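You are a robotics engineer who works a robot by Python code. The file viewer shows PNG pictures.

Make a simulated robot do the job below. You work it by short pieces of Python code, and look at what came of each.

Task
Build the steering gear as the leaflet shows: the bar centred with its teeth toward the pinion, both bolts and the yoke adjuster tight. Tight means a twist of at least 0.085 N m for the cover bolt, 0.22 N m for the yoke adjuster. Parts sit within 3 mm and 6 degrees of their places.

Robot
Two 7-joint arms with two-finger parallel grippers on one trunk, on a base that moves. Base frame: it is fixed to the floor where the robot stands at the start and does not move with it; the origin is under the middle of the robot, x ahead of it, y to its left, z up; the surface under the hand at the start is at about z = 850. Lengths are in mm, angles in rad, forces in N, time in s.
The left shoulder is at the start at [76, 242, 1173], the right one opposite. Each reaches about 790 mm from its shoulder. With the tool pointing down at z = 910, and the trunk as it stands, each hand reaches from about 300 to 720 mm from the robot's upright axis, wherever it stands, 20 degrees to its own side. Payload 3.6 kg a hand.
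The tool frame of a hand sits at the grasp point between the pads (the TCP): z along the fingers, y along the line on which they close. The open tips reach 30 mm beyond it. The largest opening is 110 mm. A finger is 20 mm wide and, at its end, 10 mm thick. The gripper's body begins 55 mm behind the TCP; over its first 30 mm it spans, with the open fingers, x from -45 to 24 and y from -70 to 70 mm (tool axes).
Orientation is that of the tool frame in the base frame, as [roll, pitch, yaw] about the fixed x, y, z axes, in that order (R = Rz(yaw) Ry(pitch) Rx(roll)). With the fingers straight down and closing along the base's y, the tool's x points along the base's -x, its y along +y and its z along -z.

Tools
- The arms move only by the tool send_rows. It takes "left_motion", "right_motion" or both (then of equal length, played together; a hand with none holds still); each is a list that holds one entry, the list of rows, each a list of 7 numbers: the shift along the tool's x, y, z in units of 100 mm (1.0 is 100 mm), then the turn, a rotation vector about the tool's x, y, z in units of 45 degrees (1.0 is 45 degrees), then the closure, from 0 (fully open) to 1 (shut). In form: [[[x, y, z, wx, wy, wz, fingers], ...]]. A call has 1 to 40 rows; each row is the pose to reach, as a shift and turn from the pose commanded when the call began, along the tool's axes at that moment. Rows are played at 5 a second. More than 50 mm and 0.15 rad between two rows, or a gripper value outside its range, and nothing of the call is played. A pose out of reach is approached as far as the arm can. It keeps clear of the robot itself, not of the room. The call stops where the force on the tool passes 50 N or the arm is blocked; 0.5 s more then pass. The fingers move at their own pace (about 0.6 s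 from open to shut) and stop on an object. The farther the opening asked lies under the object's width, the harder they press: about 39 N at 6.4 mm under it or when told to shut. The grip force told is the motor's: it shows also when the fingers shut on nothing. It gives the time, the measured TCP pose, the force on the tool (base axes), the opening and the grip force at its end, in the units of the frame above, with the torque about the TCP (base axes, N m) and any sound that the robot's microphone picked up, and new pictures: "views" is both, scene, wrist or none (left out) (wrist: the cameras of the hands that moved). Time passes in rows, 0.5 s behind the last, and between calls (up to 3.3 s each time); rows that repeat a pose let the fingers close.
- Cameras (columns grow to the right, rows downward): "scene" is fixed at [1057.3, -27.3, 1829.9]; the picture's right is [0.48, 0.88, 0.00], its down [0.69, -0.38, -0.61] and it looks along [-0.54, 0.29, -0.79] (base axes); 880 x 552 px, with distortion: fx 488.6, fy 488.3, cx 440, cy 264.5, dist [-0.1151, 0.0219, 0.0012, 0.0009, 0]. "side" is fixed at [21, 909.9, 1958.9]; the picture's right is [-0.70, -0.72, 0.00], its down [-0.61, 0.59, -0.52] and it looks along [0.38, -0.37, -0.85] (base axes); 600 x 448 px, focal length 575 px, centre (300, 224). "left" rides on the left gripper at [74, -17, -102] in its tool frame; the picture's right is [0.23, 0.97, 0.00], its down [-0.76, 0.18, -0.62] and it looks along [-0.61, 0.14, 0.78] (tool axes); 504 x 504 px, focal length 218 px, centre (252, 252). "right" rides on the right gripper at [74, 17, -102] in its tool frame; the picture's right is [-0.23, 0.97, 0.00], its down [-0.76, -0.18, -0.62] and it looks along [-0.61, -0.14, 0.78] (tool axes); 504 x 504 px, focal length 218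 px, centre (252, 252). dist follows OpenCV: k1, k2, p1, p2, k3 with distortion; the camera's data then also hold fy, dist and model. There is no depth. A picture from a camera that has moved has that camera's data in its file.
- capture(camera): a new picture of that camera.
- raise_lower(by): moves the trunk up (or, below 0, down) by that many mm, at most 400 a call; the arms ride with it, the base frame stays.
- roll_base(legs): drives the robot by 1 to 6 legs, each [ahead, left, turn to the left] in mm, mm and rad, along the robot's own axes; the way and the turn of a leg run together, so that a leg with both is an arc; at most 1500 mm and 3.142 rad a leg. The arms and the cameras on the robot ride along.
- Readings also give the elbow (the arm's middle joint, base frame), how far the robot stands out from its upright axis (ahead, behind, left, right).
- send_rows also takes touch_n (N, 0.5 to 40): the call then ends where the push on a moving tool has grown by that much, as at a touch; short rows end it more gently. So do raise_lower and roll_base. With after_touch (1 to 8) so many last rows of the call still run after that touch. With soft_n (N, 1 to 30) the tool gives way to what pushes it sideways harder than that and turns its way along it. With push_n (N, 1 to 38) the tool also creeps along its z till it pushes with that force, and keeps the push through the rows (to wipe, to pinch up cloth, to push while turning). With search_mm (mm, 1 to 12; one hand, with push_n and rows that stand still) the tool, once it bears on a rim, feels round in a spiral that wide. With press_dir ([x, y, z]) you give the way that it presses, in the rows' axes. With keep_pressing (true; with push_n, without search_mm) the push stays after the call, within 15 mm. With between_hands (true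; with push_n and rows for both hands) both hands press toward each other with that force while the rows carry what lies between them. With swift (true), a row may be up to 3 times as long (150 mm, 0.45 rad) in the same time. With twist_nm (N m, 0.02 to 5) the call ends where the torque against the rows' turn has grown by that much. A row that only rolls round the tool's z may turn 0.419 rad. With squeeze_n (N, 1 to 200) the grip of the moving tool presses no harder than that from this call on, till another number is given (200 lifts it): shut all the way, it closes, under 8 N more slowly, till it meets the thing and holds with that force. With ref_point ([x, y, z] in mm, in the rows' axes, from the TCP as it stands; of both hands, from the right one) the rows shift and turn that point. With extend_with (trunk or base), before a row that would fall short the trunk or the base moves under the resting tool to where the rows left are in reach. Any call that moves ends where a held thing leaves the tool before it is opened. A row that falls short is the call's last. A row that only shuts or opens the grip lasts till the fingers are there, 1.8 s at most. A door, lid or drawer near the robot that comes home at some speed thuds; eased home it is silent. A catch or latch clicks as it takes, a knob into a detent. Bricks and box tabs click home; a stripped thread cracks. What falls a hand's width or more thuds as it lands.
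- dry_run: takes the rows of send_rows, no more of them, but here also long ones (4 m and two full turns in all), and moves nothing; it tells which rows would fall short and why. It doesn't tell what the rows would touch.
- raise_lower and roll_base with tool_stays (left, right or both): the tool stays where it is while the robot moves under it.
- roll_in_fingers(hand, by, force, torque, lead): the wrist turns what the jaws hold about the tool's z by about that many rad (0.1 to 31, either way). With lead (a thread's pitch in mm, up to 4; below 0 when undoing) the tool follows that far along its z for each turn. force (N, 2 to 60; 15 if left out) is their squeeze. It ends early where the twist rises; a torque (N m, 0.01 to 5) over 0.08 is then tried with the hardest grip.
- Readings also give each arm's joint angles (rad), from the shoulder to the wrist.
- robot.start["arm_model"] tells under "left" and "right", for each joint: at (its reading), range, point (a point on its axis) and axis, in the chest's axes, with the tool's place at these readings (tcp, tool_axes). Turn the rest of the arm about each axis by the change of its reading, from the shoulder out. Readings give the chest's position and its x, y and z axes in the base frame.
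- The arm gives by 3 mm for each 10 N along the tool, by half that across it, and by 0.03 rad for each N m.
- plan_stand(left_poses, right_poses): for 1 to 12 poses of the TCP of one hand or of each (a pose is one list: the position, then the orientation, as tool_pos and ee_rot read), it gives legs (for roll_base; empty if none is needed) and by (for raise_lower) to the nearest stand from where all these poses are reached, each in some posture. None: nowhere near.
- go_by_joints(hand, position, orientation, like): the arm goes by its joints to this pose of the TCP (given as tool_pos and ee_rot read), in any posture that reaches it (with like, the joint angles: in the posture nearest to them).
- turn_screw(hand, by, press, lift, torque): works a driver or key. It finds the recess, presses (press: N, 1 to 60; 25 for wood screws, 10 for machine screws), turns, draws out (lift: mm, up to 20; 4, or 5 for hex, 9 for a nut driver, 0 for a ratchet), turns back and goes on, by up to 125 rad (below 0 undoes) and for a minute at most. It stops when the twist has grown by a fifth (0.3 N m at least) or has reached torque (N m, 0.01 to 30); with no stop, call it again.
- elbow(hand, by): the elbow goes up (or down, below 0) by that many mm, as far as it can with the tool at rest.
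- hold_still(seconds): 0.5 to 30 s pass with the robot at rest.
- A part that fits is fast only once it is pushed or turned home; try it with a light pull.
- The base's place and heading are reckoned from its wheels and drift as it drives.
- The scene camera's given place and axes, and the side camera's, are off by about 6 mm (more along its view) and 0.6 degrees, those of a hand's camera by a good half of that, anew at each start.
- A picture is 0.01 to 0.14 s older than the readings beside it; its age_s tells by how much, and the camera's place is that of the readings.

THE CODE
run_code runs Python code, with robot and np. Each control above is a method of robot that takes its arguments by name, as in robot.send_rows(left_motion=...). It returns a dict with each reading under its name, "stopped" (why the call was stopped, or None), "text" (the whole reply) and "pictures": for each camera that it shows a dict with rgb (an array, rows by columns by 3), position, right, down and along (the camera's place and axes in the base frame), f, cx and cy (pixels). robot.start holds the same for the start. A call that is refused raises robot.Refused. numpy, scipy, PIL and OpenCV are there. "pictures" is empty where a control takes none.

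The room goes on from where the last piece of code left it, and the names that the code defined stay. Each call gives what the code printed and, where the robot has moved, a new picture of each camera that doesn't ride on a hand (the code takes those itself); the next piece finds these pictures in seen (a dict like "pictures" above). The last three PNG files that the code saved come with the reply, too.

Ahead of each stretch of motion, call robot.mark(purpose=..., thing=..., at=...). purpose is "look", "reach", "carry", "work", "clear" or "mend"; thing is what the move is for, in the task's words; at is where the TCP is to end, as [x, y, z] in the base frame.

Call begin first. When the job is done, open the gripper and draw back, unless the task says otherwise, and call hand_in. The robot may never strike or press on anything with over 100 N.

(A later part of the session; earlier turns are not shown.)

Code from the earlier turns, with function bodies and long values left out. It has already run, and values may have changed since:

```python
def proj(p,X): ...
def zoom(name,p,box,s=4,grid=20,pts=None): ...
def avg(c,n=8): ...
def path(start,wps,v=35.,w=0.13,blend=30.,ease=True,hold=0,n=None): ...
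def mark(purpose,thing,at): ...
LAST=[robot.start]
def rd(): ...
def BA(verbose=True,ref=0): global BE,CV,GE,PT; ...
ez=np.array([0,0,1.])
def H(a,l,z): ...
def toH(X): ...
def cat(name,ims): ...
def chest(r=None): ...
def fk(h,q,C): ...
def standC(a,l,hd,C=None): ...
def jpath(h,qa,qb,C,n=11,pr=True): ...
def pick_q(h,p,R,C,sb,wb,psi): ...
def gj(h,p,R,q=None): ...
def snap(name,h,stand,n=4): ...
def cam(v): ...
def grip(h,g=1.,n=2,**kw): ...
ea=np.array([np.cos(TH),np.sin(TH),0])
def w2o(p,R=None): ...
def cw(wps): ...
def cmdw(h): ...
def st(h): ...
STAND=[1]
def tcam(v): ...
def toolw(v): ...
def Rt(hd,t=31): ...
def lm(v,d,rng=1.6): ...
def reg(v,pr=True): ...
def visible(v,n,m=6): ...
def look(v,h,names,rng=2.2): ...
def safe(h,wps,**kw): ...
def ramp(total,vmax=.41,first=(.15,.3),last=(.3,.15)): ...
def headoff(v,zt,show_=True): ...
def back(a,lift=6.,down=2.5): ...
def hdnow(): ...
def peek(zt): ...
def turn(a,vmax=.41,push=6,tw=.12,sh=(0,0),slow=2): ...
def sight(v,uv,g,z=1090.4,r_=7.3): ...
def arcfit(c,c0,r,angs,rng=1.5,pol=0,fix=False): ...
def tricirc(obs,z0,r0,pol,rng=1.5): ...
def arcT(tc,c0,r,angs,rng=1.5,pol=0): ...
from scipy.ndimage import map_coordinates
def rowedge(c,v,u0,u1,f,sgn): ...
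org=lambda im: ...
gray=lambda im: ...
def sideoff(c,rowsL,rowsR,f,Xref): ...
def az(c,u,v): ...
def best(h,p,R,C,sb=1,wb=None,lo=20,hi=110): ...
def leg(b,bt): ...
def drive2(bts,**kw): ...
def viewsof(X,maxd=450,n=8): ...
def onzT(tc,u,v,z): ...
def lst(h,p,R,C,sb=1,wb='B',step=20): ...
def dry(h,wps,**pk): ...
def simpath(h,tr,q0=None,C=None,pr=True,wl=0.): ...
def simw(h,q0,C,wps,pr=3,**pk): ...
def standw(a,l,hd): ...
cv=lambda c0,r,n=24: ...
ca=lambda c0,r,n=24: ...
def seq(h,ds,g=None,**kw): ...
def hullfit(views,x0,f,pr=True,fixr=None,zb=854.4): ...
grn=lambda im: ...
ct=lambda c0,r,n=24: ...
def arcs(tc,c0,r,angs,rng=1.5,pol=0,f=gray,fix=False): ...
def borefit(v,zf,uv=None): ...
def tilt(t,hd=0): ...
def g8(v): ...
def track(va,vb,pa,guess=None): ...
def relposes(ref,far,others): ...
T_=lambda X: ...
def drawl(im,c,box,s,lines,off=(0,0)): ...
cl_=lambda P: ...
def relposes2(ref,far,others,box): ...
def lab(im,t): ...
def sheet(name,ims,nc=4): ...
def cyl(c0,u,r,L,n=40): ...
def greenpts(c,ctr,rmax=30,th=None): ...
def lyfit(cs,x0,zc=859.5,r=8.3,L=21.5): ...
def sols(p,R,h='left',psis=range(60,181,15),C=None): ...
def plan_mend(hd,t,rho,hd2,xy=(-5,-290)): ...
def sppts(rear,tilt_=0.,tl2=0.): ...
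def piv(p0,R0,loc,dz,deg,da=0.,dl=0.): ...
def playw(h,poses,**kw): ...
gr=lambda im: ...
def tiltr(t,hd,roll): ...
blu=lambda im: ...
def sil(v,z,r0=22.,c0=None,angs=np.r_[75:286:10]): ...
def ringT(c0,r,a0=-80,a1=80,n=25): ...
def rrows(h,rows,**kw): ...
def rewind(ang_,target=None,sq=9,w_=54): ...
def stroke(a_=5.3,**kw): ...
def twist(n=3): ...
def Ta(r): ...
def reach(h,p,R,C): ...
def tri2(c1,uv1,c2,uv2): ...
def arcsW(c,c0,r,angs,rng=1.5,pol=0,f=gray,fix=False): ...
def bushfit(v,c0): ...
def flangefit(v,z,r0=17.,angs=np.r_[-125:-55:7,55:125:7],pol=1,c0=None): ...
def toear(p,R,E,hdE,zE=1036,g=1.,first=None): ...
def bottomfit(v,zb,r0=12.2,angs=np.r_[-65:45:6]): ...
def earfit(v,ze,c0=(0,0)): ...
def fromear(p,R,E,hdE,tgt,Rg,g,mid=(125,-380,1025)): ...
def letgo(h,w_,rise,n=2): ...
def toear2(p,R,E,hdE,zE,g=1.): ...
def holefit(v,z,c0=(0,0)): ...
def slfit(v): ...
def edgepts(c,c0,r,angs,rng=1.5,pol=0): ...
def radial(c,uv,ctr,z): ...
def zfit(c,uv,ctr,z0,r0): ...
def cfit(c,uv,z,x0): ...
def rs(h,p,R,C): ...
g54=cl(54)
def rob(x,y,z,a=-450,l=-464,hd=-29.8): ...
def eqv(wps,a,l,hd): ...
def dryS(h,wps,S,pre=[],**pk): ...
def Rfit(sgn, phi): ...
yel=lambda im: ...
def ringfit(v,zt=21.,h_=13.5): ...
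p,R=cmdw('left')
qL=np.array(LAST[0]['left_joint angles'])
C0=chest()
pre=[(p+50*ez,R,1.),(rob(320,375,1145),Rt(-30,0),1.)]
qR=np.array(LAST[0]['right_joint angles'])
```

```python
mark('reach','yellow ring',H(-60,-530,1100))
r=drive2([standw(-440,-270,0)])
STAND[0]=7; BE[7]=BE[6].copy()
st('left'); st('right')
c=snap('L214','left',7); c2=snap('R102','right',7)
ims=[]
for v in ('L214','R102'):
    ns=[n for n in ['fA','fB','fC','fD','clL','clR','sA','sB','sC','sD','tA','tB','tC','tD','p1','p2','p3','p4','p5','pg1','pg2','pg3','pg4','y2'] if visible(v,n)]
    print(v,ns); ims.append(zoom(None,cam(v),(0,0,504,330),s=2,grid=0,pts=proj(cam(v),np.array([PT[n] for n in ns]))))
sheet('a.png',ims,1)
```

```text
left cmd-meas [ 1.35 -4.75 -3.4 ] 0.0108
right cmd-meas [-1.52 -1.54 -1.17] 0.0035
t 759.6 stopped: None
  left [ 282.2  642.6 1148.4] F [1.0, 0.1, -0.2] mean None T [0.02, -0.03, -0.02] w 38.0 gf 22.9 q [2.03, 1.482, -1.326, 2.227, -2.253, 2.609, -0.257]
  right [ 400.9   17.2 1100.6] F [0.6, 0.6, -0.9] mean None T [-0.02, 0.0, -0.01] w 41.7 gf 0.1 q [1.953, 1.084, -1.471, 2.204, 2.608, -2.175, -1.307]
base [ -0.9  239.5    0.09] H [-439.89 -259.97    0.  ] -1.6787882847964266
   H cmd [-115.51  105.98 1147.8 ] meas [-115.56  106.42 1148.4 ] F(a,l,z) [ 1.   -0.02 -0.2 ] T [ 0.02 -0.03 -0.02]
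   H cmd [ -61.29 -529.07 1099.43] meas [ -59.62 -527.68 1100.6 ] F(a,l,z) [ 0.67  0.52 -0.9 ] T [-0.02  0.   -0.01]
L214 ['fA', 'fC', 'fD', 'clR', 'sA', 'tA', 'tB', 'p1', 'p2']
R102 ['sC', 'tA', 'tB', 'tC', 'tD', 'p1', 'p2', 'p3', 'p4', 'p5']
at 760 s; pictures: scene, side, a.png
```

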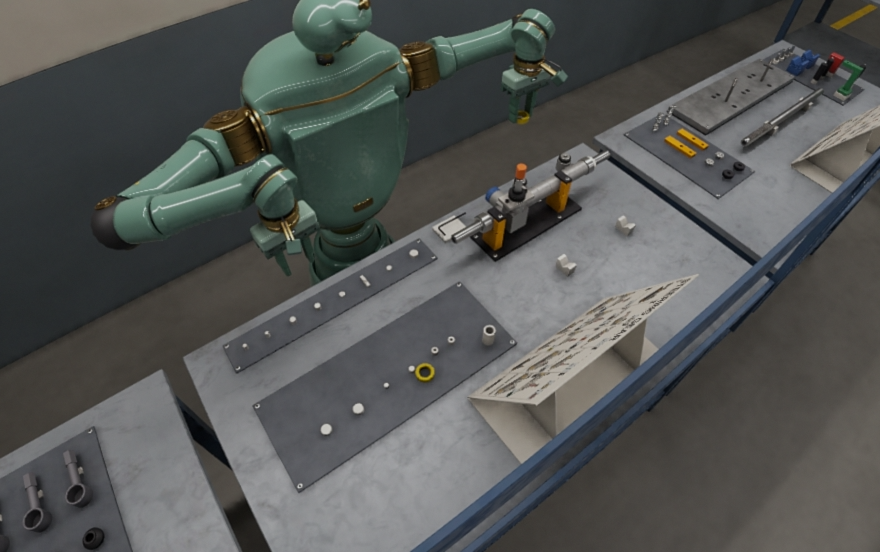

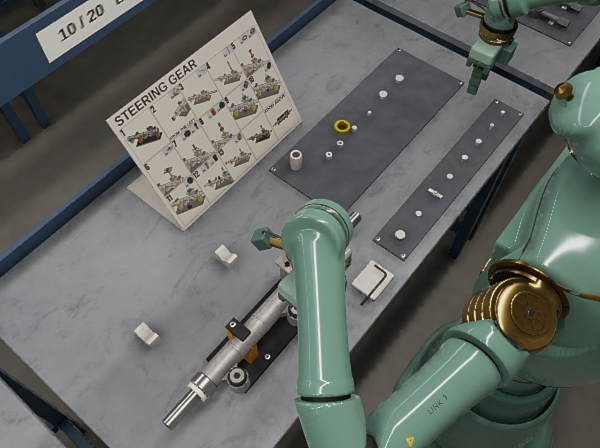

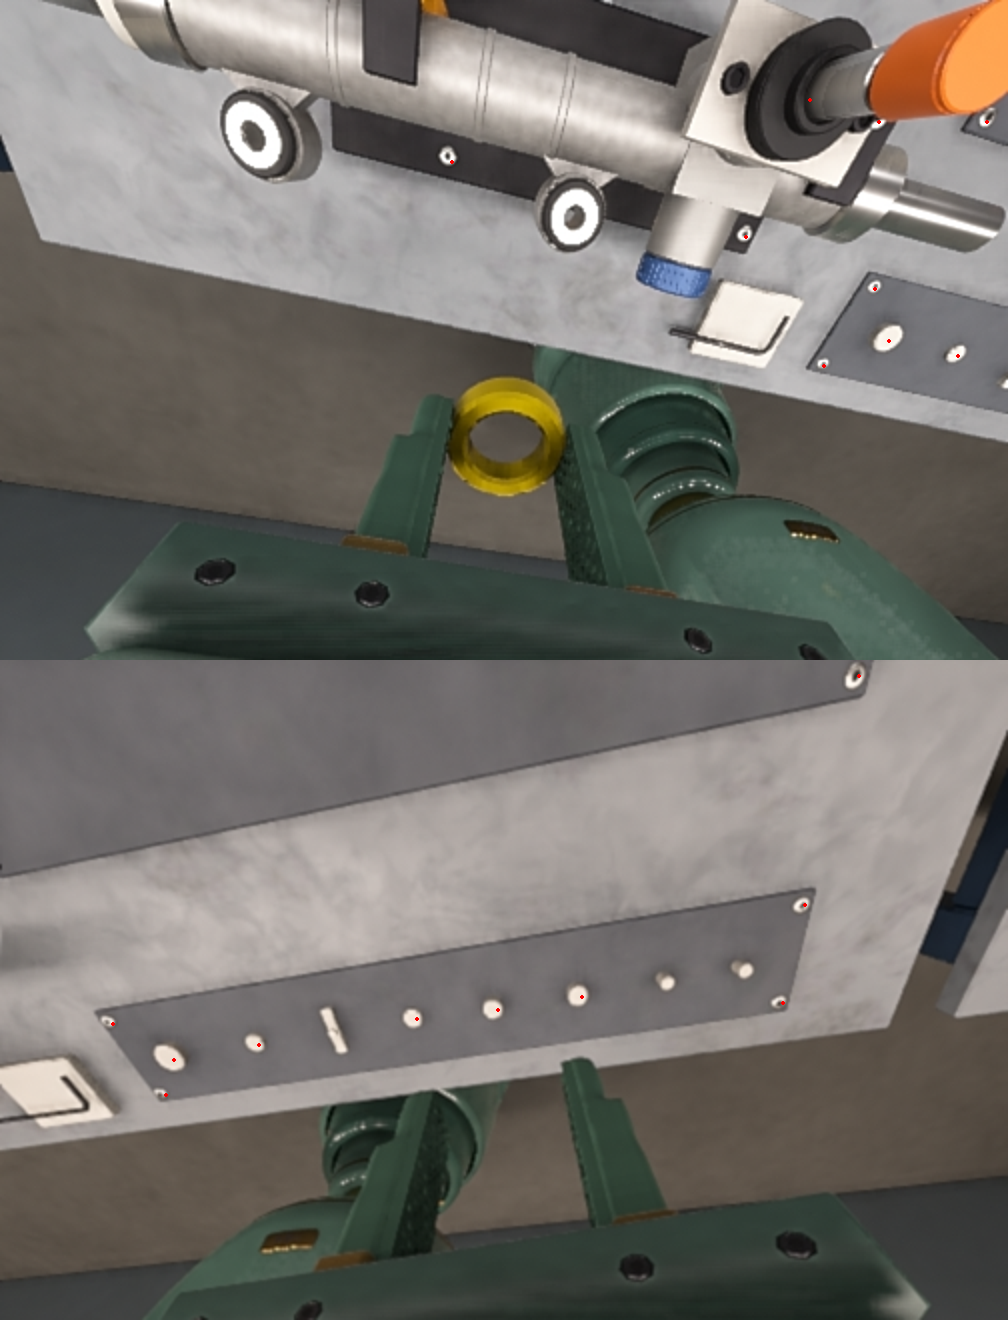

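```python
u=lambda x,y:((x+.5)/2-.5,(y+.5)/2-.5)
lm('L214',{'fC':u(448,156),'fA':u(745,233),'tA':u(874,286),'tB':u(823,363),'p1':u(888,337),'p2':u(956,353),'sA':u(987,118)},2.2)
lm('R102',{'sC':u(855,676-660),'tA':u(108,1021-660),'tB':u(160,1094-660),'tC':u(801,905-660),'tD':u(779,1002-660),'p1':u(169,1056-660),'p2':u(254,1042-660),'p3':u(412,1018-660),'p4':u(492,1009-660),'p5':u(577,995-660)},2.2)
BA(verbose=False); print(BE[6],BE[7])
for v in ('L214','R102'): reg(v)
st('left'); st('right'); print(toH(PT['y2']), toH(PT['fB']),toH(PT['clR']))
```

```text
[-0.38 -0.44  1.26] [-1.76 -3.1   1.42]
L214 reg [ 0.28  0.08 -0.75  0.03  0.03  0.03] {'fC': 0.1, 'fA': 0.1, 'tA': 0.2, 'tB': 0.2, 'p1': 0.2, 'p2': 0.2, 'sA': 0.3} tool [-117.92  102.46 1146.48]
R102 reg [-0.25 -0.09 -0.34  0.03  0.04  0.05] {'sC': 0.3, 'tA': 0.2, 'tB': 0.3, 'tC': 0.1, 'tD': 0.3, 'p1': 0.3, 'p2': 0.2, 'p3': 0.2, 'p4': 0.3, 'p5': 0.3} tool [ -61.23 -529.16 1099.78]
   H cmd [-118.21  102.83 1147.8 ] meas [-118.26  103.27 1148.4 ] F(a,l,z) [ 1.   -0.02 -0.2 ] T [ 0.02 -0.03 -0.02]
   H cmd [ -61.99 -532.04 1099.43] meas [ -60.32 -530.65 1100.6 ] F(a,l,z) [ 0.67  0.52 -0.9 ] T [-0.02  0.   -0.01]
[ 189.48 -406.78  868.1 ] [ 29.42 154.99 861.32] [  8.07 -54.51 975.21]
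at 760 s; pictures: none, as the robot has not moved
```

```python
mark('reach','yellow ring',H(189.4,-406.8,888))
wr=[(H(189.4,-406.8,965),Rt(10,0),g54),(H(189.4,-406.8,920),Rt(10,0),g54)]
r=safe('right',wr,v=42,w=.13,blend=45)
v='R103'; c=look(v,'right',['pg1','pg2','pg3','pg4','sB'])
pt,Rr=toolw(v); tc=tcam(v); zt=pt[2]-868.1
c0=Rr.T@(PT['y2']-pt); print('pred',c0)
a=arcs(tc,np.r_[c0[:2],zt],19.5,np.r_[95:266:8],1.5,-1,f=yel); print('outer top near',a)
b=arcs(tc,np.r_[c0[:2],zt],13,np.r_[-70:71:8],1.5,1,f=yel); print('inner top',b)
pts=np.r_[proj(tc,ringT(a[0],a[1],0,360,40)),proj(tc,ringT(b[0],b[1],0,360,30))]
zoom('a.png',c,(150,130,354,300),s=5,grid=0,pts=pts)
```

```text
t 762.4 stopped: None
  right [638.8 164.5 921.7] F [0.1, -0.2, 0.4] mean None T [-0.03, 0.04, 0.04] w 54.0 gf 0.0 q [1.489, 0.187, -1.335, 0.822, 1.883, -1.895, -2.11]
   H cmd [ 189.4 -406.8  920. ] meas [ 190.65 -406.94  921.7 ] F(a,l,z) [ 0.08 -0.21  0.4 ] T [-0.02  0.04  0.04]
R103 reg [-0.05  0.63 -0.4   0.06 -0.01 -0.01] {'pg1': 0.2, 'pg2': 0.1, 'pg3': 0.0} tool [ 189.63 -404.95  920.61]
pred [-0.37  1.63 52.52]
outer top near (array([-0.39,  1.85, 52.51]), np.float64(19.67), np.float64(0.17))
inner top (array([ 0.2 ,  1.67, 52.51]), np.float64(12.8), np.float64(0.22))
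at 762 s; pictures: scene, side, a.png
```

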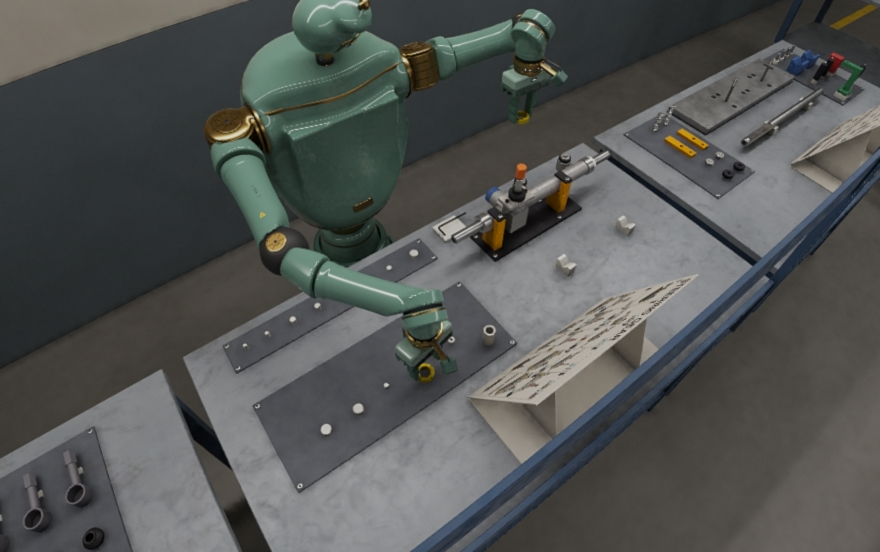

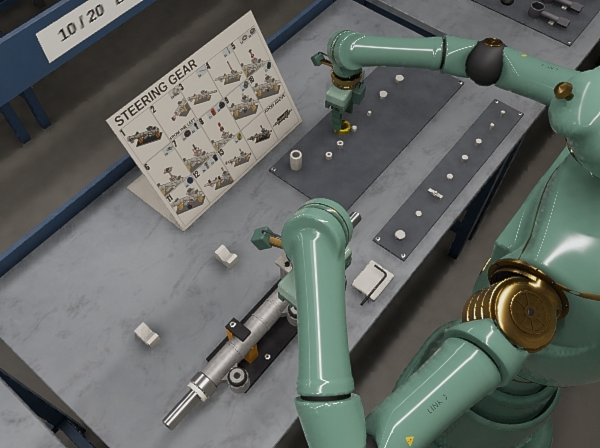

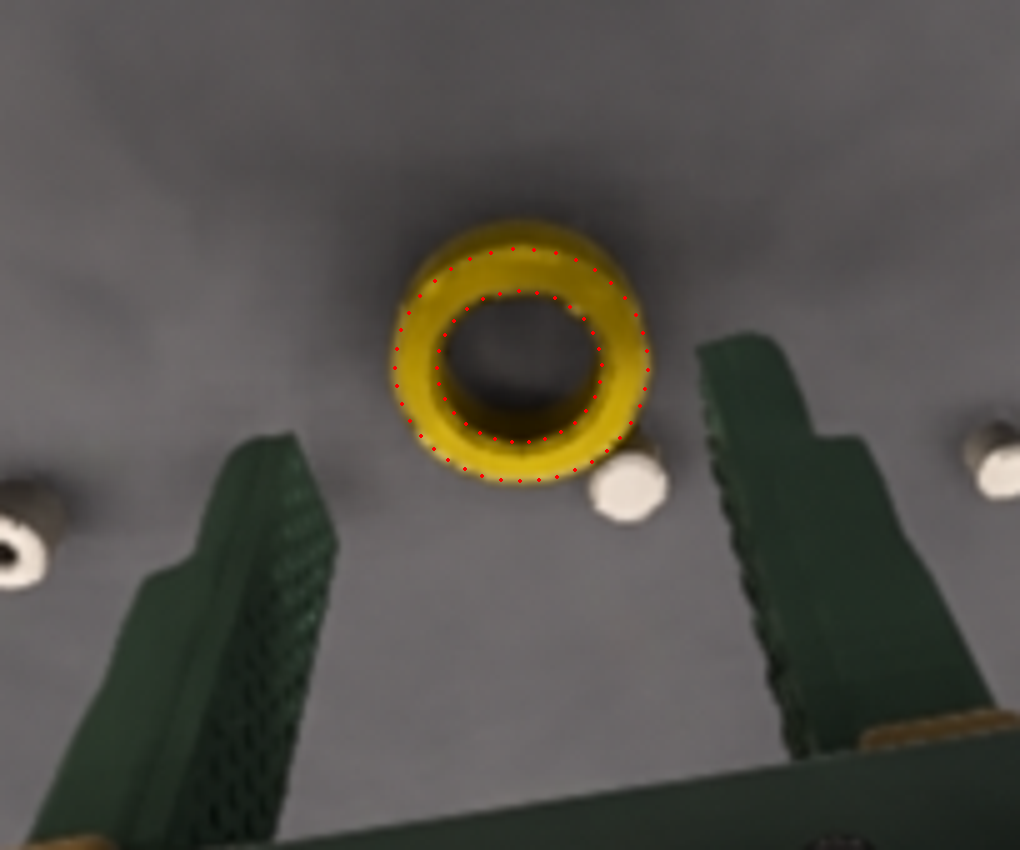

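```python
ds=[(.2,-1.5*min(1,z/14),-z) for z in (5,14,24,30,32.3)]
r=seq('right',ds,touch_n=5)
if not r['stopped']:
    r=grip('right',1.,n=3,squeeze_n=24); st('right')
v='R104'; c=look(v,'right',['pg1','pg2','pg3'])
pt,Rr=toolw(v); print(ringfit(v,pt[2]-868.1))
zoom('a.png',c,(192,160,314,270),s=8,grid=0)
```

```text
t 764.2 stopped: None
  right [639.6 164.  888.4] F [0.3, 0.2, -0.8] mean None T [-0.02, 0.01, 0.0] w 54.0 gf 0.1 q [1.438, 0.161, -1.335, 0.756, 1.813, -1.813, -2.183]
   H cmd [ 189.6 -408.3  887.7] meas [ 191.4  -407.52  888.4 ] F(a,l,z) [ 0.32  0.16 -0.8 ] T [-0.02  0.01  0.  ]
t 765.6 stopped: None
  right [639.5 164.3 887.7] F [-0.2, 0.4, -0.4] mean [0.0, -0.25, 0.35] T [-0.01, 0.01, -0.02] w 38.1 gf 21.9 q [1.438, 0.162, -1.332, 0.759, 1.813, -1.812, -2.185]
   H cmd [ 189.6 -408.3  887.7] meas [ 191.33 -407.21  887.7 ] F(a,l,z) [-0.15  0.42 -0.4 ] T [-0.01  0.01 -0.02]
R104 reg [-0.52  0.07  0.18  0.    0.03 -0.01] {'pg1': 0.1, 'pg2': 0.1, 'pg3': 0.0} tool [ 190.27 -405.71  887.57]
(array([-1.52, -0.  , 19.47]), array([-1.28, -0.15, 19.47]), array([-2.29, -0.6 , 32.97]))
at 766 s; pictures: scene, side, a.png
```

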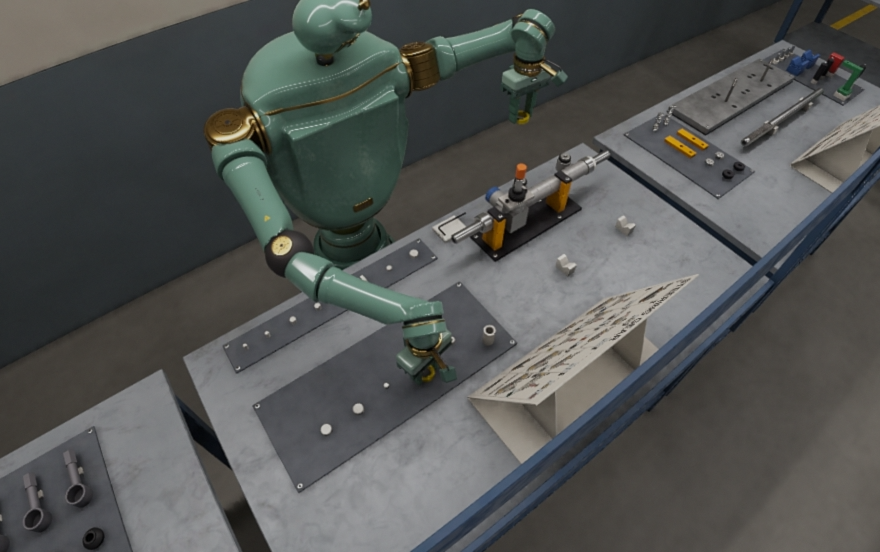

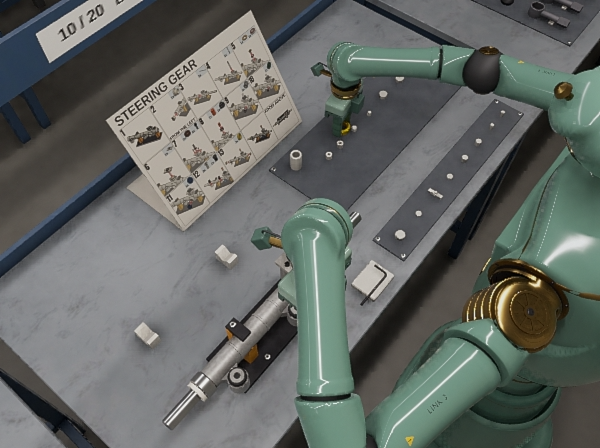

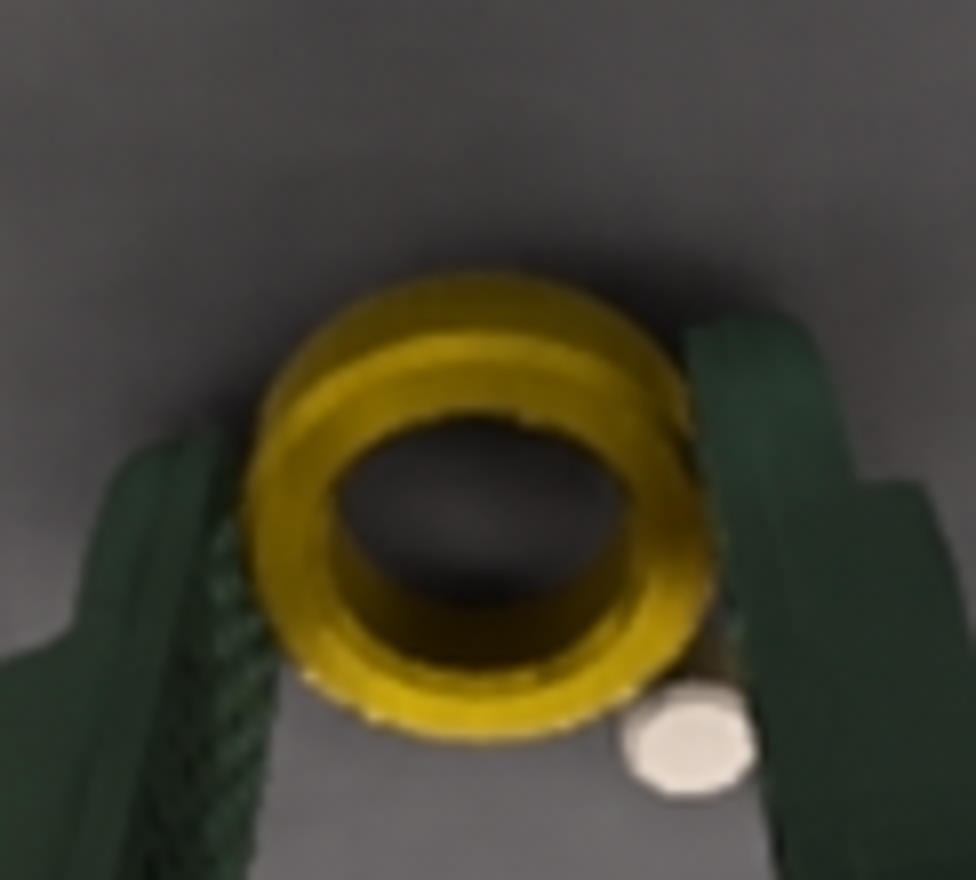

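```python
C0=chest(); qR=np.array(LAST[0]['right_joint angles']); p,R=cmdw('right')
lift=[(p+40*ez,R,1.),(H(165,-400,985),Rt(10,0),1.)]
r1=simw('right',qR,C0,lift)
po,Ro=w2o(H(-18.9,-230,946.4),Rfit(1,0))
sols(H(-18.9,-230,946.4),Rfit(1,0),'right',range(50,111,10))
sols(H(-18.9,-128,946.4),Rfit(1,0),'right',range(50,111,10))
qb=pick_q('right',po,Ro,C0,1,'A',75); print(np.round(qb,2))
print(jpath('right',r1,qb,C0,n=11))
print(dry('right',lift+[(H(-18.9,-250,960),Rfit(1,0),1.),(H(-18.9,-230,946.4),Rfit(1,0),1.),(H(-18.9,-128,946.4),Rfit(1,0),1.)],v=42,w=.13,blend=40))
```

```text
5 margins [1.39 0.57 1.22 0.75 0.8  0.8  0.84] end [ 1.58  0.29 -1.34  1.09  2.06 -2.06 -1.86] elb [ -70. -577. 1152.]
  psi 50 1 B [ 0.66  0.48 -0.96  1.73  2.36 -0.77  1.9 ] m 0.50 elb [-220. -633.  946.]
  psi 50 1 A [ 0.66  0.48 -0.96  1.73 -1.18  0.77 -1.64] m 0.78 elb [-220. -633.  946.]
  psi 60 1 B [ 0.79  0.54 -1.15  1.73  2.56 -0.64  1.71] m 0.30 elb [-199. -649.  971.]
  psi 60 1 A [ 0.79  0.54 -1.15  1.73 -0.91  0.64 -1.76] m 0.78 elb [-199. -649.  971.]
  psi 70 1 B [ 0.94  0.58 -1.34  1.73  2.85 -0.55  1.45] m 0.01 elb [-177. -660.  999.]
  psi 70 1 A [ 0.94  0.58 -1.34  1.73 -0.57  0.55 -1.97] m 0.78 elb [-177. -660.  999.]
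  psi 80 1 A [ 1.09  0.6  -1.55  1.73 -0.19  0.51 -2.26] m 0.74 elb [-156. -664. 1028.]
  psi 90 1 B [ 1.24  0.59 -1.75  1.73 -2.67 -0.54  0.83] m 0.19 elb [-135. -662. 1058.]
  psi 90 1 A [ 1.24  0.59 -1.75  1.73  0.2   0.54 -2.58] m 0.42 elb [-135. -662. 1058.]
  psi 100 1 B [ 1.39  0.56 -1.95  1.73 -2.32 -0.61  0.6 ] m 0.54 elb [-116. -654. 1088.]
  psi 100 1 A [ 1.39  0.56 -1.95  1.73  0.51  0.61 -2.86] m 0.14 elb [-116. -654. 1088.]
  psi 110 1 B [ 1.52  0.5  -2.13  1.73 -2.03 -0.73  0.45] m 0.43 elb [-100. -641. 1117.]
  psi 110 1 A [ 1.52  0.5  -2.13  1.73  0.73  0.73 -3.07] m -0.06 elb [-100. -641. 1117.]
  psi 50 1 B [ 0.82  0.26 -1.19  1.57  2.33 -0.54  1.82] m 0.54 elb [-173. -564.  954.]
  psi 50 1 A [ 0.82  0.26 -1.19  1.57 -1.09  0.54 -1.6 ] m 0.66 elb [-173. -564.  954.]
  psi 60 1 B [ 0.94  0.29 -1.35  1.57  2.62 -0.43  1.57] m 0.24 elb [-151. -574.  978.]
  psi 60 1 A [ 0.94  0.29 -1.35  1.57 -0.74  0.43 -1.79] m 0.69 elb [-151. -574.  978.]
  psi 70 1 A [ 1.06  0.31 -1.51  1.57 -0.28  0.37 -2.12] m 0.71 elb [-131. -579. 1003.]
  psi 80 1 B [ 1.19  0.31 -1.68  1.57 -2.73 -0.38  0.81] m 0.13 elb [-112. -579. 1031.]
  psi 80 1 A [ 1.19  0.31 -1.68  1.57  0.22  0.38 -2.53] m 0.48 elb [-112. -579. 1031.]
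  psi 90 1 B [ 1.31  0.28 -1.84  1.57 -2.3  -0.46  0.51] m 0.57 elb [ -96. -574. 1059.]
  psi 90 1 A [ 1.31  0.28 -1.84  1.57  0.61  0.46 -2.86] m 0.14 elb [ -96. -574. 1059.]
  psi 100 1 B [ 1.42  0.24 -2.    1.57 -1.97 -0.57  0.35] m 0.57 elb [ -82. -563. 1087.]
  psi 100 1 A [ 1.42  0.24 -2.    1.57  0.88  0.57 -3.08] m -0.08 elb [ -82. -563. 1087.]
  psi 110 1 B [ 1.53  0.18 -2.15  1.57 -1.73 -0.7   0.28] m 0.41 elb [ -71. -548. 1115.]
  psi 110 1 A [ 1.53  0.18 -2.15  1.57  1.05  0.7   3.06] m -0.06 elb [ -71. -548. 1115.]
[ 1.01  0.6  -1.44  1.73 -0.38  0.53 -2.11]
   0.0 tcpH [ 161. -404.  985.] z [-0.  0. -1.] wrist [ 160. -404. 1175.] dev 0
   0.1 tcpH [ 181. -398.  959.] z [ 0.16  0.06 -0.99] wrist [ 150. -405. 1146.] dev 34
   0.2 tcpH [ 202. -390.  940.] z [ 0.32  0.13 -0.94] wrist [ 138. -407. 1118.] dev 63
   0.3 tcpH [ 220. -377.  930.] z [ 0.48  0.22 -0.85] wrist [ 124. -408. 1091.] dev 85
   0.4 tcpH [ 229. -359.  928.] z [ 0.6   0.34 -0.72] wrist [ 108. -409. 1065.] dev 100
   0.5 tcpH [ 226. -335.  932.] z [ 0.66  0.48 -0.57] wrist [  90. -411. 1041.] dev 108
   0.6 tcpH [ 207. -307.  940.] z [ 0.65  0.64 -0.41] wrist [  70. -412. 1018.] dev 110
   0.7 tcpH [ 172. -278.  947.] z [ 0.56  0.79 -0.26] wrist [  48. -414.  997.] dev 101
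   0.8 tcpH [ 120. -253.  952.] z [ 0.39  0.91 -0.14] wrist [  26. -416.  978.] dev 81
   0.9 tcpH [  55. -235.  952.] z [ 0.16  0.99 -0.05] wrist [   1. -418.  961.] dev 48
   1.0 tcpH [ -19. -230.  946.] z [-0.1  1.  -0. ] wrist [ -24. -420.  946.] dev 0
(np.float64(109.56929585892497), np.float64(927.9367511608659))
(23, 'every row is in reach')
at 766 s; pictures: scene, side
```

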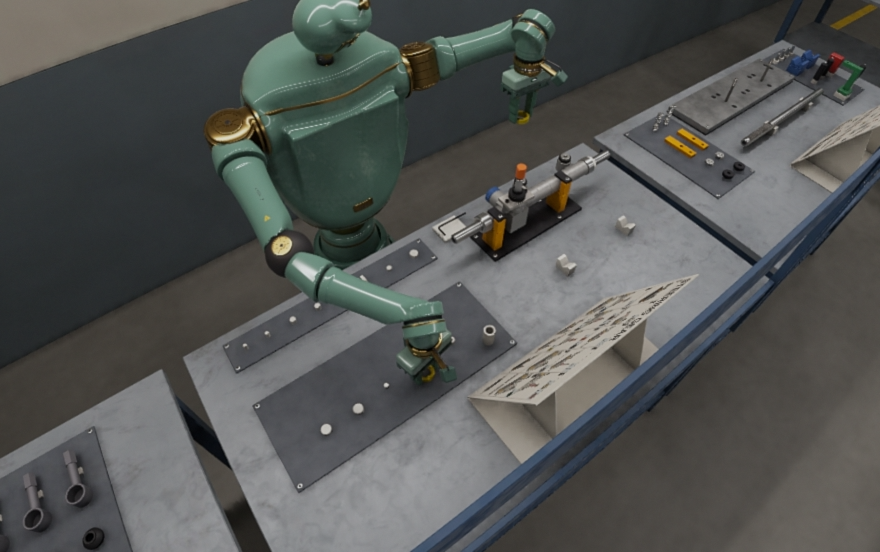

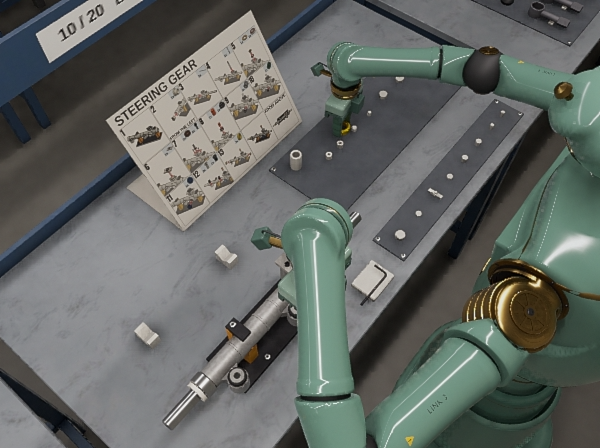

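```python
lift=[(p+40*ez,R,1.),(H(135,-405,1015),Rt(10,0),1.)]
r1=simw('right',qR,C0,lift)
body=np.array([[x,y,z] for x in(-20,20) for y in(-32,32) for z in(33,0)]+[[x,y,-55] for x in(-45,24) for y in(-70,70)]+[[100,17,-102]])
for s in np.linspace(0,1,11):
    pp,RR=fk('right',r1*(1-s)+qb*s,C0)[:2]; P=np.array([toH(pp+RR@b_) for b_ in body]); k=P[:,2].argmin()
    print('%.1f'%s,toH(pp).round(),'lowest',P[k].round(),'max a %.0f'%P[:,0].max(), 'max l %.0f'%P[:,1].max())
```

```text
6 margins [1.33 0.58 1.19 0.75 0.68 0.75 0.84] end [ 1.63  0.39 -1.38  1.3   2.18 -2.11 -1.7 ] elb [ -77. -607. 1169.]
0.0 [ 130. -408. 1015.] lowest [ 106. -380.  982.] max a 232 max l -336
0.1 [ 152. -398.  986.] lowest [ 139. -429.  949.] max a 237 max l -330
0.2 [ 174. -387.  964.] lowest [ 167. -414.  923.] max a 238 max l -324
0.3 [ 194. -372.  951.] lowest [ 195. -396.  907.] max a 234 max l -315
0.4 [ 206. -354.  946.] lowest [ 217. -374.  901.] max a 248 max l -304
0.5 [ 206. -331.  948.] lowest [ 227. -345.  905.] max a 253 max l -288
0.6 [ 192. -304.  953.] lowest [ 221. -312.  913.] max a 241 max l -259
0.7 [ 160. -277.  958.] lowest [ 158. -367.  914.] max a 210 max l -231
0.8 [ 112. -253.  960.] lowest [ 136. -337.  912.] max a 160 max l -208
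0.9 [  51. -236.  957.] lowest [  99. -309.  908.] max a 105 max l -195
1.0 [ -19. -230.  946.] lowest [  50. -286.  901.] max a 50 max l -196
at 766 s; pictures: none, as the robot has not moved
```

```python
mark('carry','yellow ring',H(-18.9,-128,946.4))
r=safe('right',lift,v=42,w=.13,blend=40)
r=gj('right',po,Ro,qb); st('right')
v='R105'; c=snap(v,'right',7)
ns=[n for n in ['fA','fB','fC','fD','clL','clR','sA','sB','tA','tB','p1'] if visible(v,n)]; print(ns)
pts=np.r_[proj(cam(v),np.array([PT[n] for n in ns]))]
zoom('a.png',cam(v),(0,0,504,504),s=2,grid=0,pts=pts)
```

```text
t 767.2 stopped: None
  right [ 586.8  159.7 1016.1] F [-0.7, 0.2, -0.8] mean None T [0.0, 0.0, -0.05] w 38.1 gf 21.8 q [1.642, 0.386, -1.389, 1.281, 2.175, -2.093, -1.731]
   H cmd [ 135. -405. 1015.] meas [ 138.43 -406.71 1016.1 ] F(a,l,z) [-0.67  0.28 -0.8 ] T [ 0.    0.   -0.05]
code403:4: UserWarning: Gimbal lock detected. Setting third angle to zero since it is not possible to uniquely determine all angles.
  r=gj('right',po,Ro,qb); st('right')
t 770.6 stopped: None
  right [413.8 320.4 946.7] F [-0.3, -0.1, -0.3] mean None T [0.01, -0.02, 0.01] w 37.9 gf 21.9 q [1.004, 0.593, -1.431, 1.733, -0.401, 0.524, -2.093]
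   H cmd [ -18.9 -230.   946.4] meas [ -18.29 -230.1   946.7 ] F(a,l,z) [-0.31 -0.06 -0.3 ] T [ 0.01 -0.02  0.01]
['fA', 'fB', 'fC', 'fD', 'clL', 'clR']
at 771 s; pictures: scene, side, a.png
```

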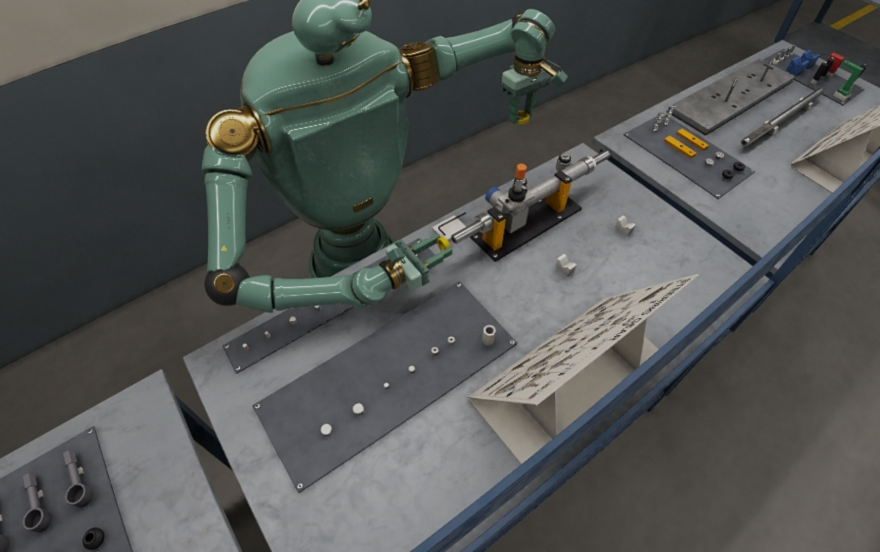

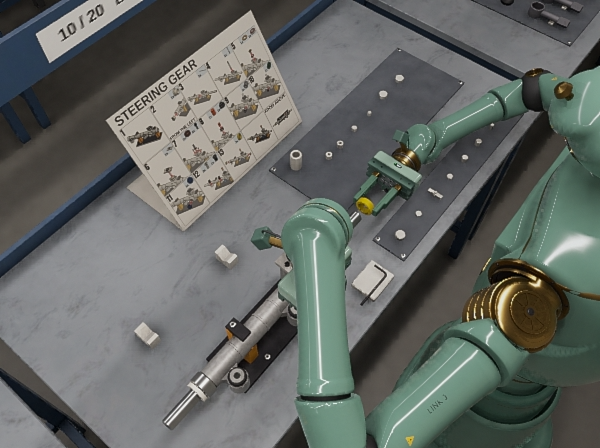

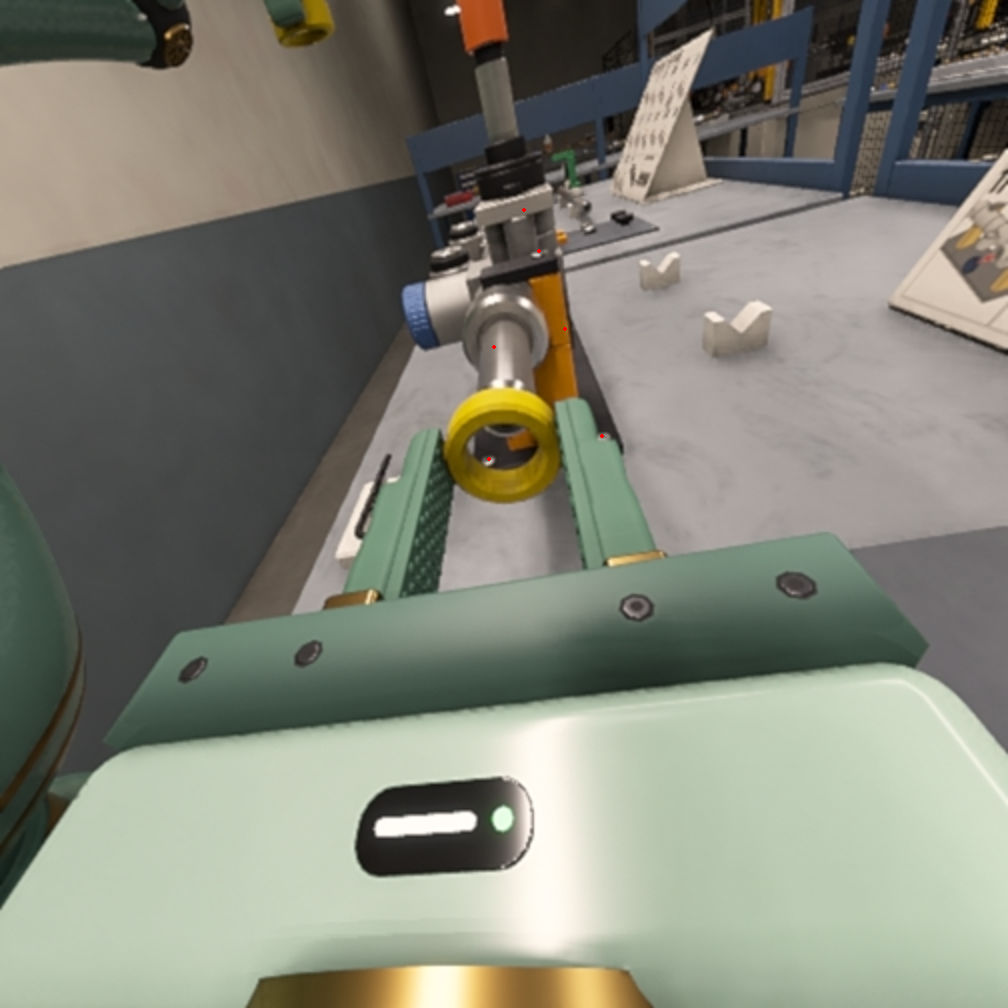

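```python
c=cam(v); pt,Rr=toolw(v); print(toH(pt),Rr[:,2]@ea,Rr[:,2]@ez)
def cl_(l,r,a=-18.9,z=945,n=36): return np.array([H(a+r*np.cos(t),l,z+r*np.sin(t)) for t in np.linspace(0,2*np.pi,n,endpoint=False)])
print(ringfit(v,19.5))
pts=np.r_[proj(c,cl_(-174.3,12.6)),proj(c,cl_(-95,12.6)),proj(c,cl_(-95,23.5)),proj(c,np.array([PT[n] for n in ('fA','fD','clR')]))]
cat('a.png',[zoom(None,c,(215,120,310,255),s=8,grid=0,pts=pts),zoom(None,c,(215,120,310,255),s=8,grid=0)])
```

```text
[ -19.68 -230.19  945.13] 0.0034270003530155776 -0.0011163321502820332
(array([-0.48,  0.11, 19.5 ]), array([-0.94, -0.27, 19.5 ]), array([-2. , -0.2, 33. ]))
at 771 s; pictures: a.png
```

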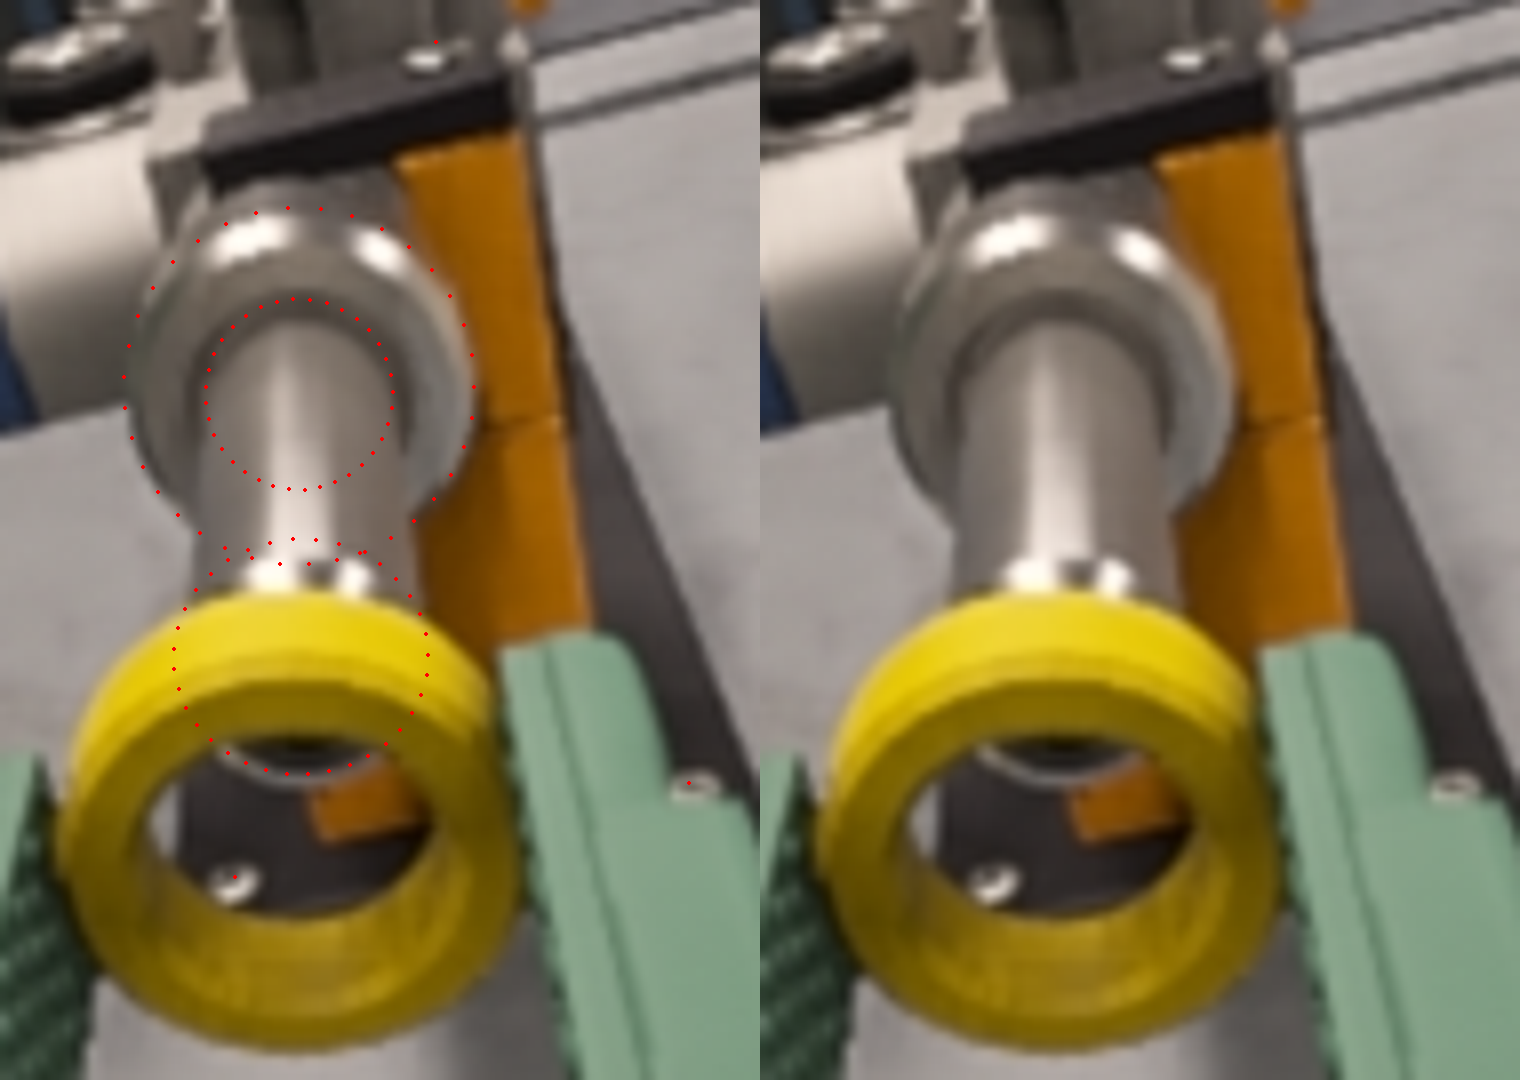

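```python
tc=tcam(v)
e0=Rr.T@(H(-18.9,-174.3,945)-pt); f0=Rr.T@(H(-18.9,-95,945)-pt); print(e0,f0)
for rr_,dz in ((12.6,1.0),(11.6,0.)):
    a=arcs(tc,e0+[-1,0,dz],rr_,np.r_[150:211:5],1.5,-1,fix=True); print(rr_,a)
b=arcs(tc,f0+[-1,0,1.5],23.5,np.r_[-135:-85:5,55:135:5],2.,0,fix=True); print('collar',b)
# the bar's side outlines
g=gray(tc['rgb'].astype(float))
for z_ in (70,80,90):
    out=[]
    for sg in (-1,1):
        s=np.arange(-2,2,.05); cpos=tc['position']; d=np.array([-1.2,.8])-cpos[:2]; D=np.linalg.norm(d); th=np.arctan2(-d[1],-d[0])+sg*np.arccos(12.6/D)
        e=np.array([np.cos(th),np.sin(th),0]); P=np.array([-1.2,.8,z_])+(12.6+s)[:,None]*e; uv=proj(tc,P); pr=map_coordinates(g,[uv[:,1],uv[:,0]],order=3); out.append(round(s[np.argmax(np.abs(np.gradient(pr)))],2))
    print(z_,out)
lm(v,{'fA':None,'fD':None},2.5); reg(v); pt2,Rr2=toolw(v); print(Rr2.T@(H(-18.9,-174.3,945)-pt2),Rr2.T@(H(-18.9,-95,945)-pt2))
```

```text
[-0.06  0.59 55.89] [  0.02   0.32 135.19]
12.6 (array([-2.36,  0.54, 56.89]), np.float64(12.6), np.float64(0.22))
11.6 (array([-2.59,  0.33, 55.89]), np.float64(11.6), np.float64(0.74))
collar (array([ -1.13,   0.25, 136.69]), np.float64(23.5), np.float64(0.41))
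70 [np.float64(-0.15), np.float64(-0.3)]
80 [np.float64(0.0), np.float64(-0.25)]
90 [np.float64(1.7), np.float64(-0.55)]
R105 reg [-0.25  0.8   0.16  0.06  0.03  0.  ] {'fA': 0.4, 'fD': 0.4} tool [ -19.9  -229.29  945.4 ]
[-0.4   0.81 54.99] [ -0.39   0.55 134.29]
at 771 s; pictures: none, as the robot has not moved
```

```python
ds=[(.6*min(1,s/10),s,-.4*min(1,s/10)) for s in (5,10,15,19,22,25,28,31,35,40)]
r=seq('right',ds,touch_n=3); print([l for l in r['text'].split('\n') if 'heard' in l])
v='R106'; c=snap(v,'right',7); print(ringfit(v,19.5))
zoom('a.png',cam(v),(195,120,320,275),s=7,grid=0)
```

```text
t 773.1 stopped: None
  right [409.2 359.9 945.4] F [0.8, -0.8, -0.5] mean None T [-0.01, 0.0, 0.06] w 37.9 gf 21.9 q [1.012, 0.483, -1.445, 1.679, -0.41, 0.457, -2.056]
   H cmd [ -18.3 -190.   946. ] meas [ -19.07 -190.34  945.4 ] F(a,l,z) [ 0.7  -0.89 -0.5 ] T [-0.01  0.    0.06]
[]
(array([-1.24, -0.23, 19.5 ]), array([-0.77, -0.33, 19.5 ]), array([-2.05, -0.35, 33.  ]))
at 773 s; pictures: scene, side, a.png
```

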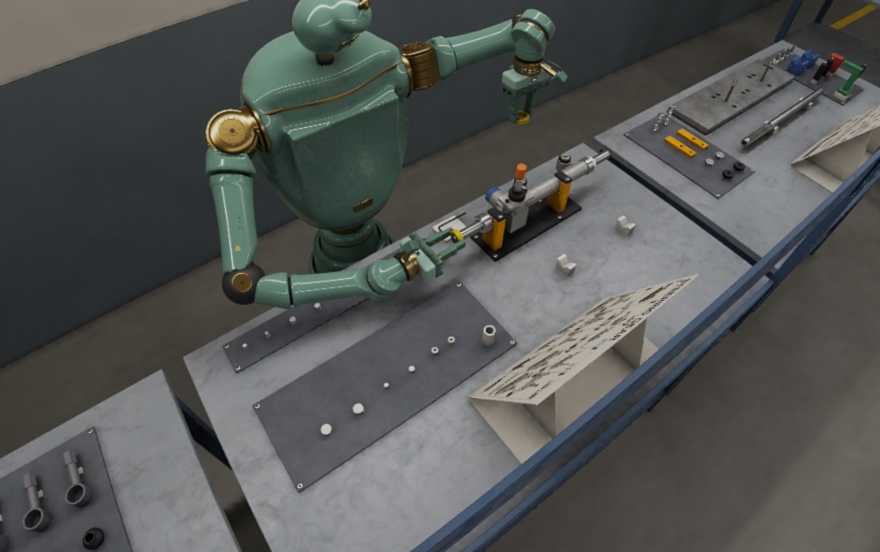

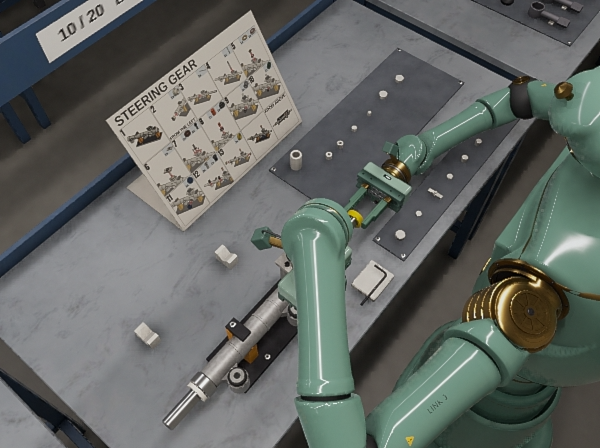

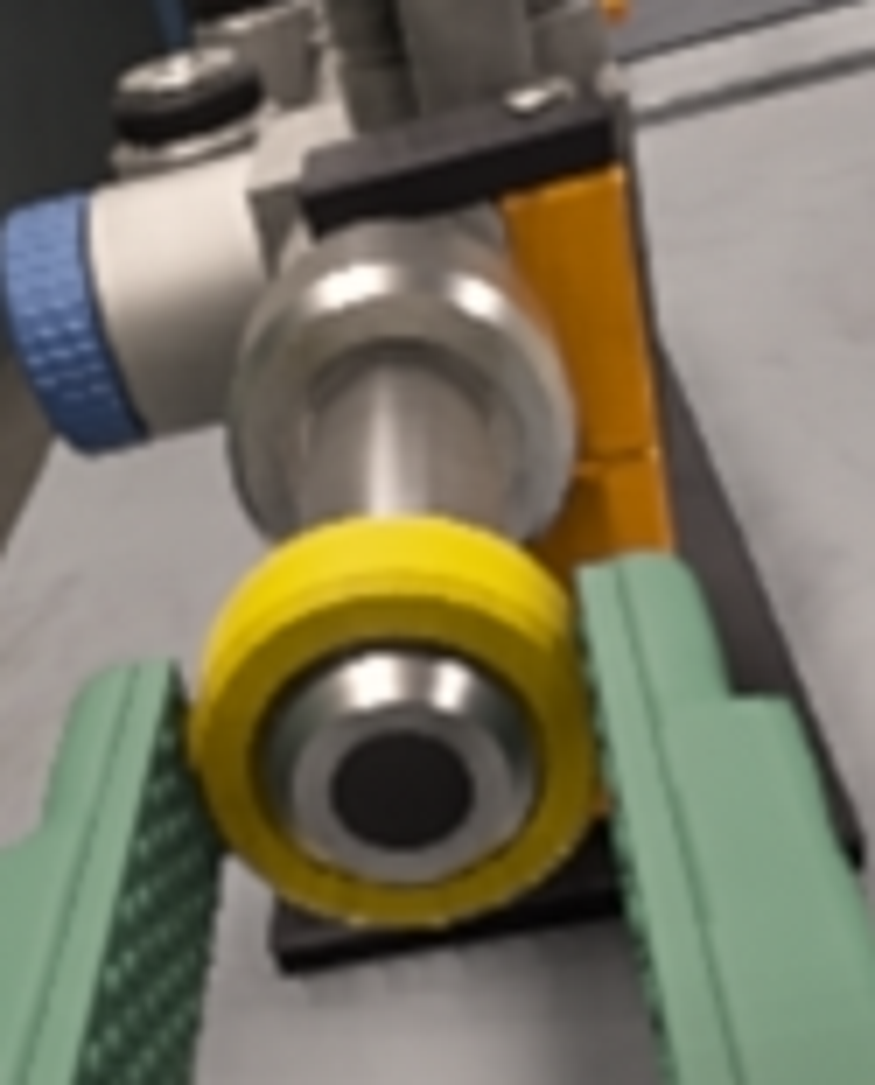

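```python
mark('work','yellow ring',H(-18.5,-128,946))
ds=[(.3*min(1,s/20),s,0) for s in (5,10,15,20,25,30,35,40,45,50,54,57,59.5,61.5,63,64.5)]
r=seq('right',ds,touch_n=4); print([l for l in r['text'].split('\n') if 'heard' in l])
v='R107'; c=snap(v,'right',7); print(ringfit(v,19.5))
cat('a.png',[zoom(None,cam(v),(170,120,340,330),s=5,grid=0),zoom(None,avg('scene',6),(420,190,520,270),s=9,grid=0)])
```

```text
t 776.3 stopped: stopped in row 12 (right hand): the force on the tool changed by as much as was asked; the commanded pose now lies on the row's line, as far along as the tool got
  right [406.  409.1 946.5] F [0.2, 0.2, -1.1] mean None T [-0.05, -0.02, 0.0] w 37.9 gf 22.0 q [1.026, 0.342, -1.461, 1.593, -0.421, 0.391, -2.014]
   H cmd [ -18.38 -140.75  946.3 ] meas [ -17.52 -141.07  946.5 ] F(a,l,z) [ 0.22  0.17 -1.1 ] T [-0.05 -0.01  0.  ]
[]
(array([ 0.2 ,  2.23, 19.5 ]), array([ 0.91,  3.32, 19.5 ]), array([-0.85,  0.6 , 33.  ]))
at 776 s; pictures: scene, side, a.png
```

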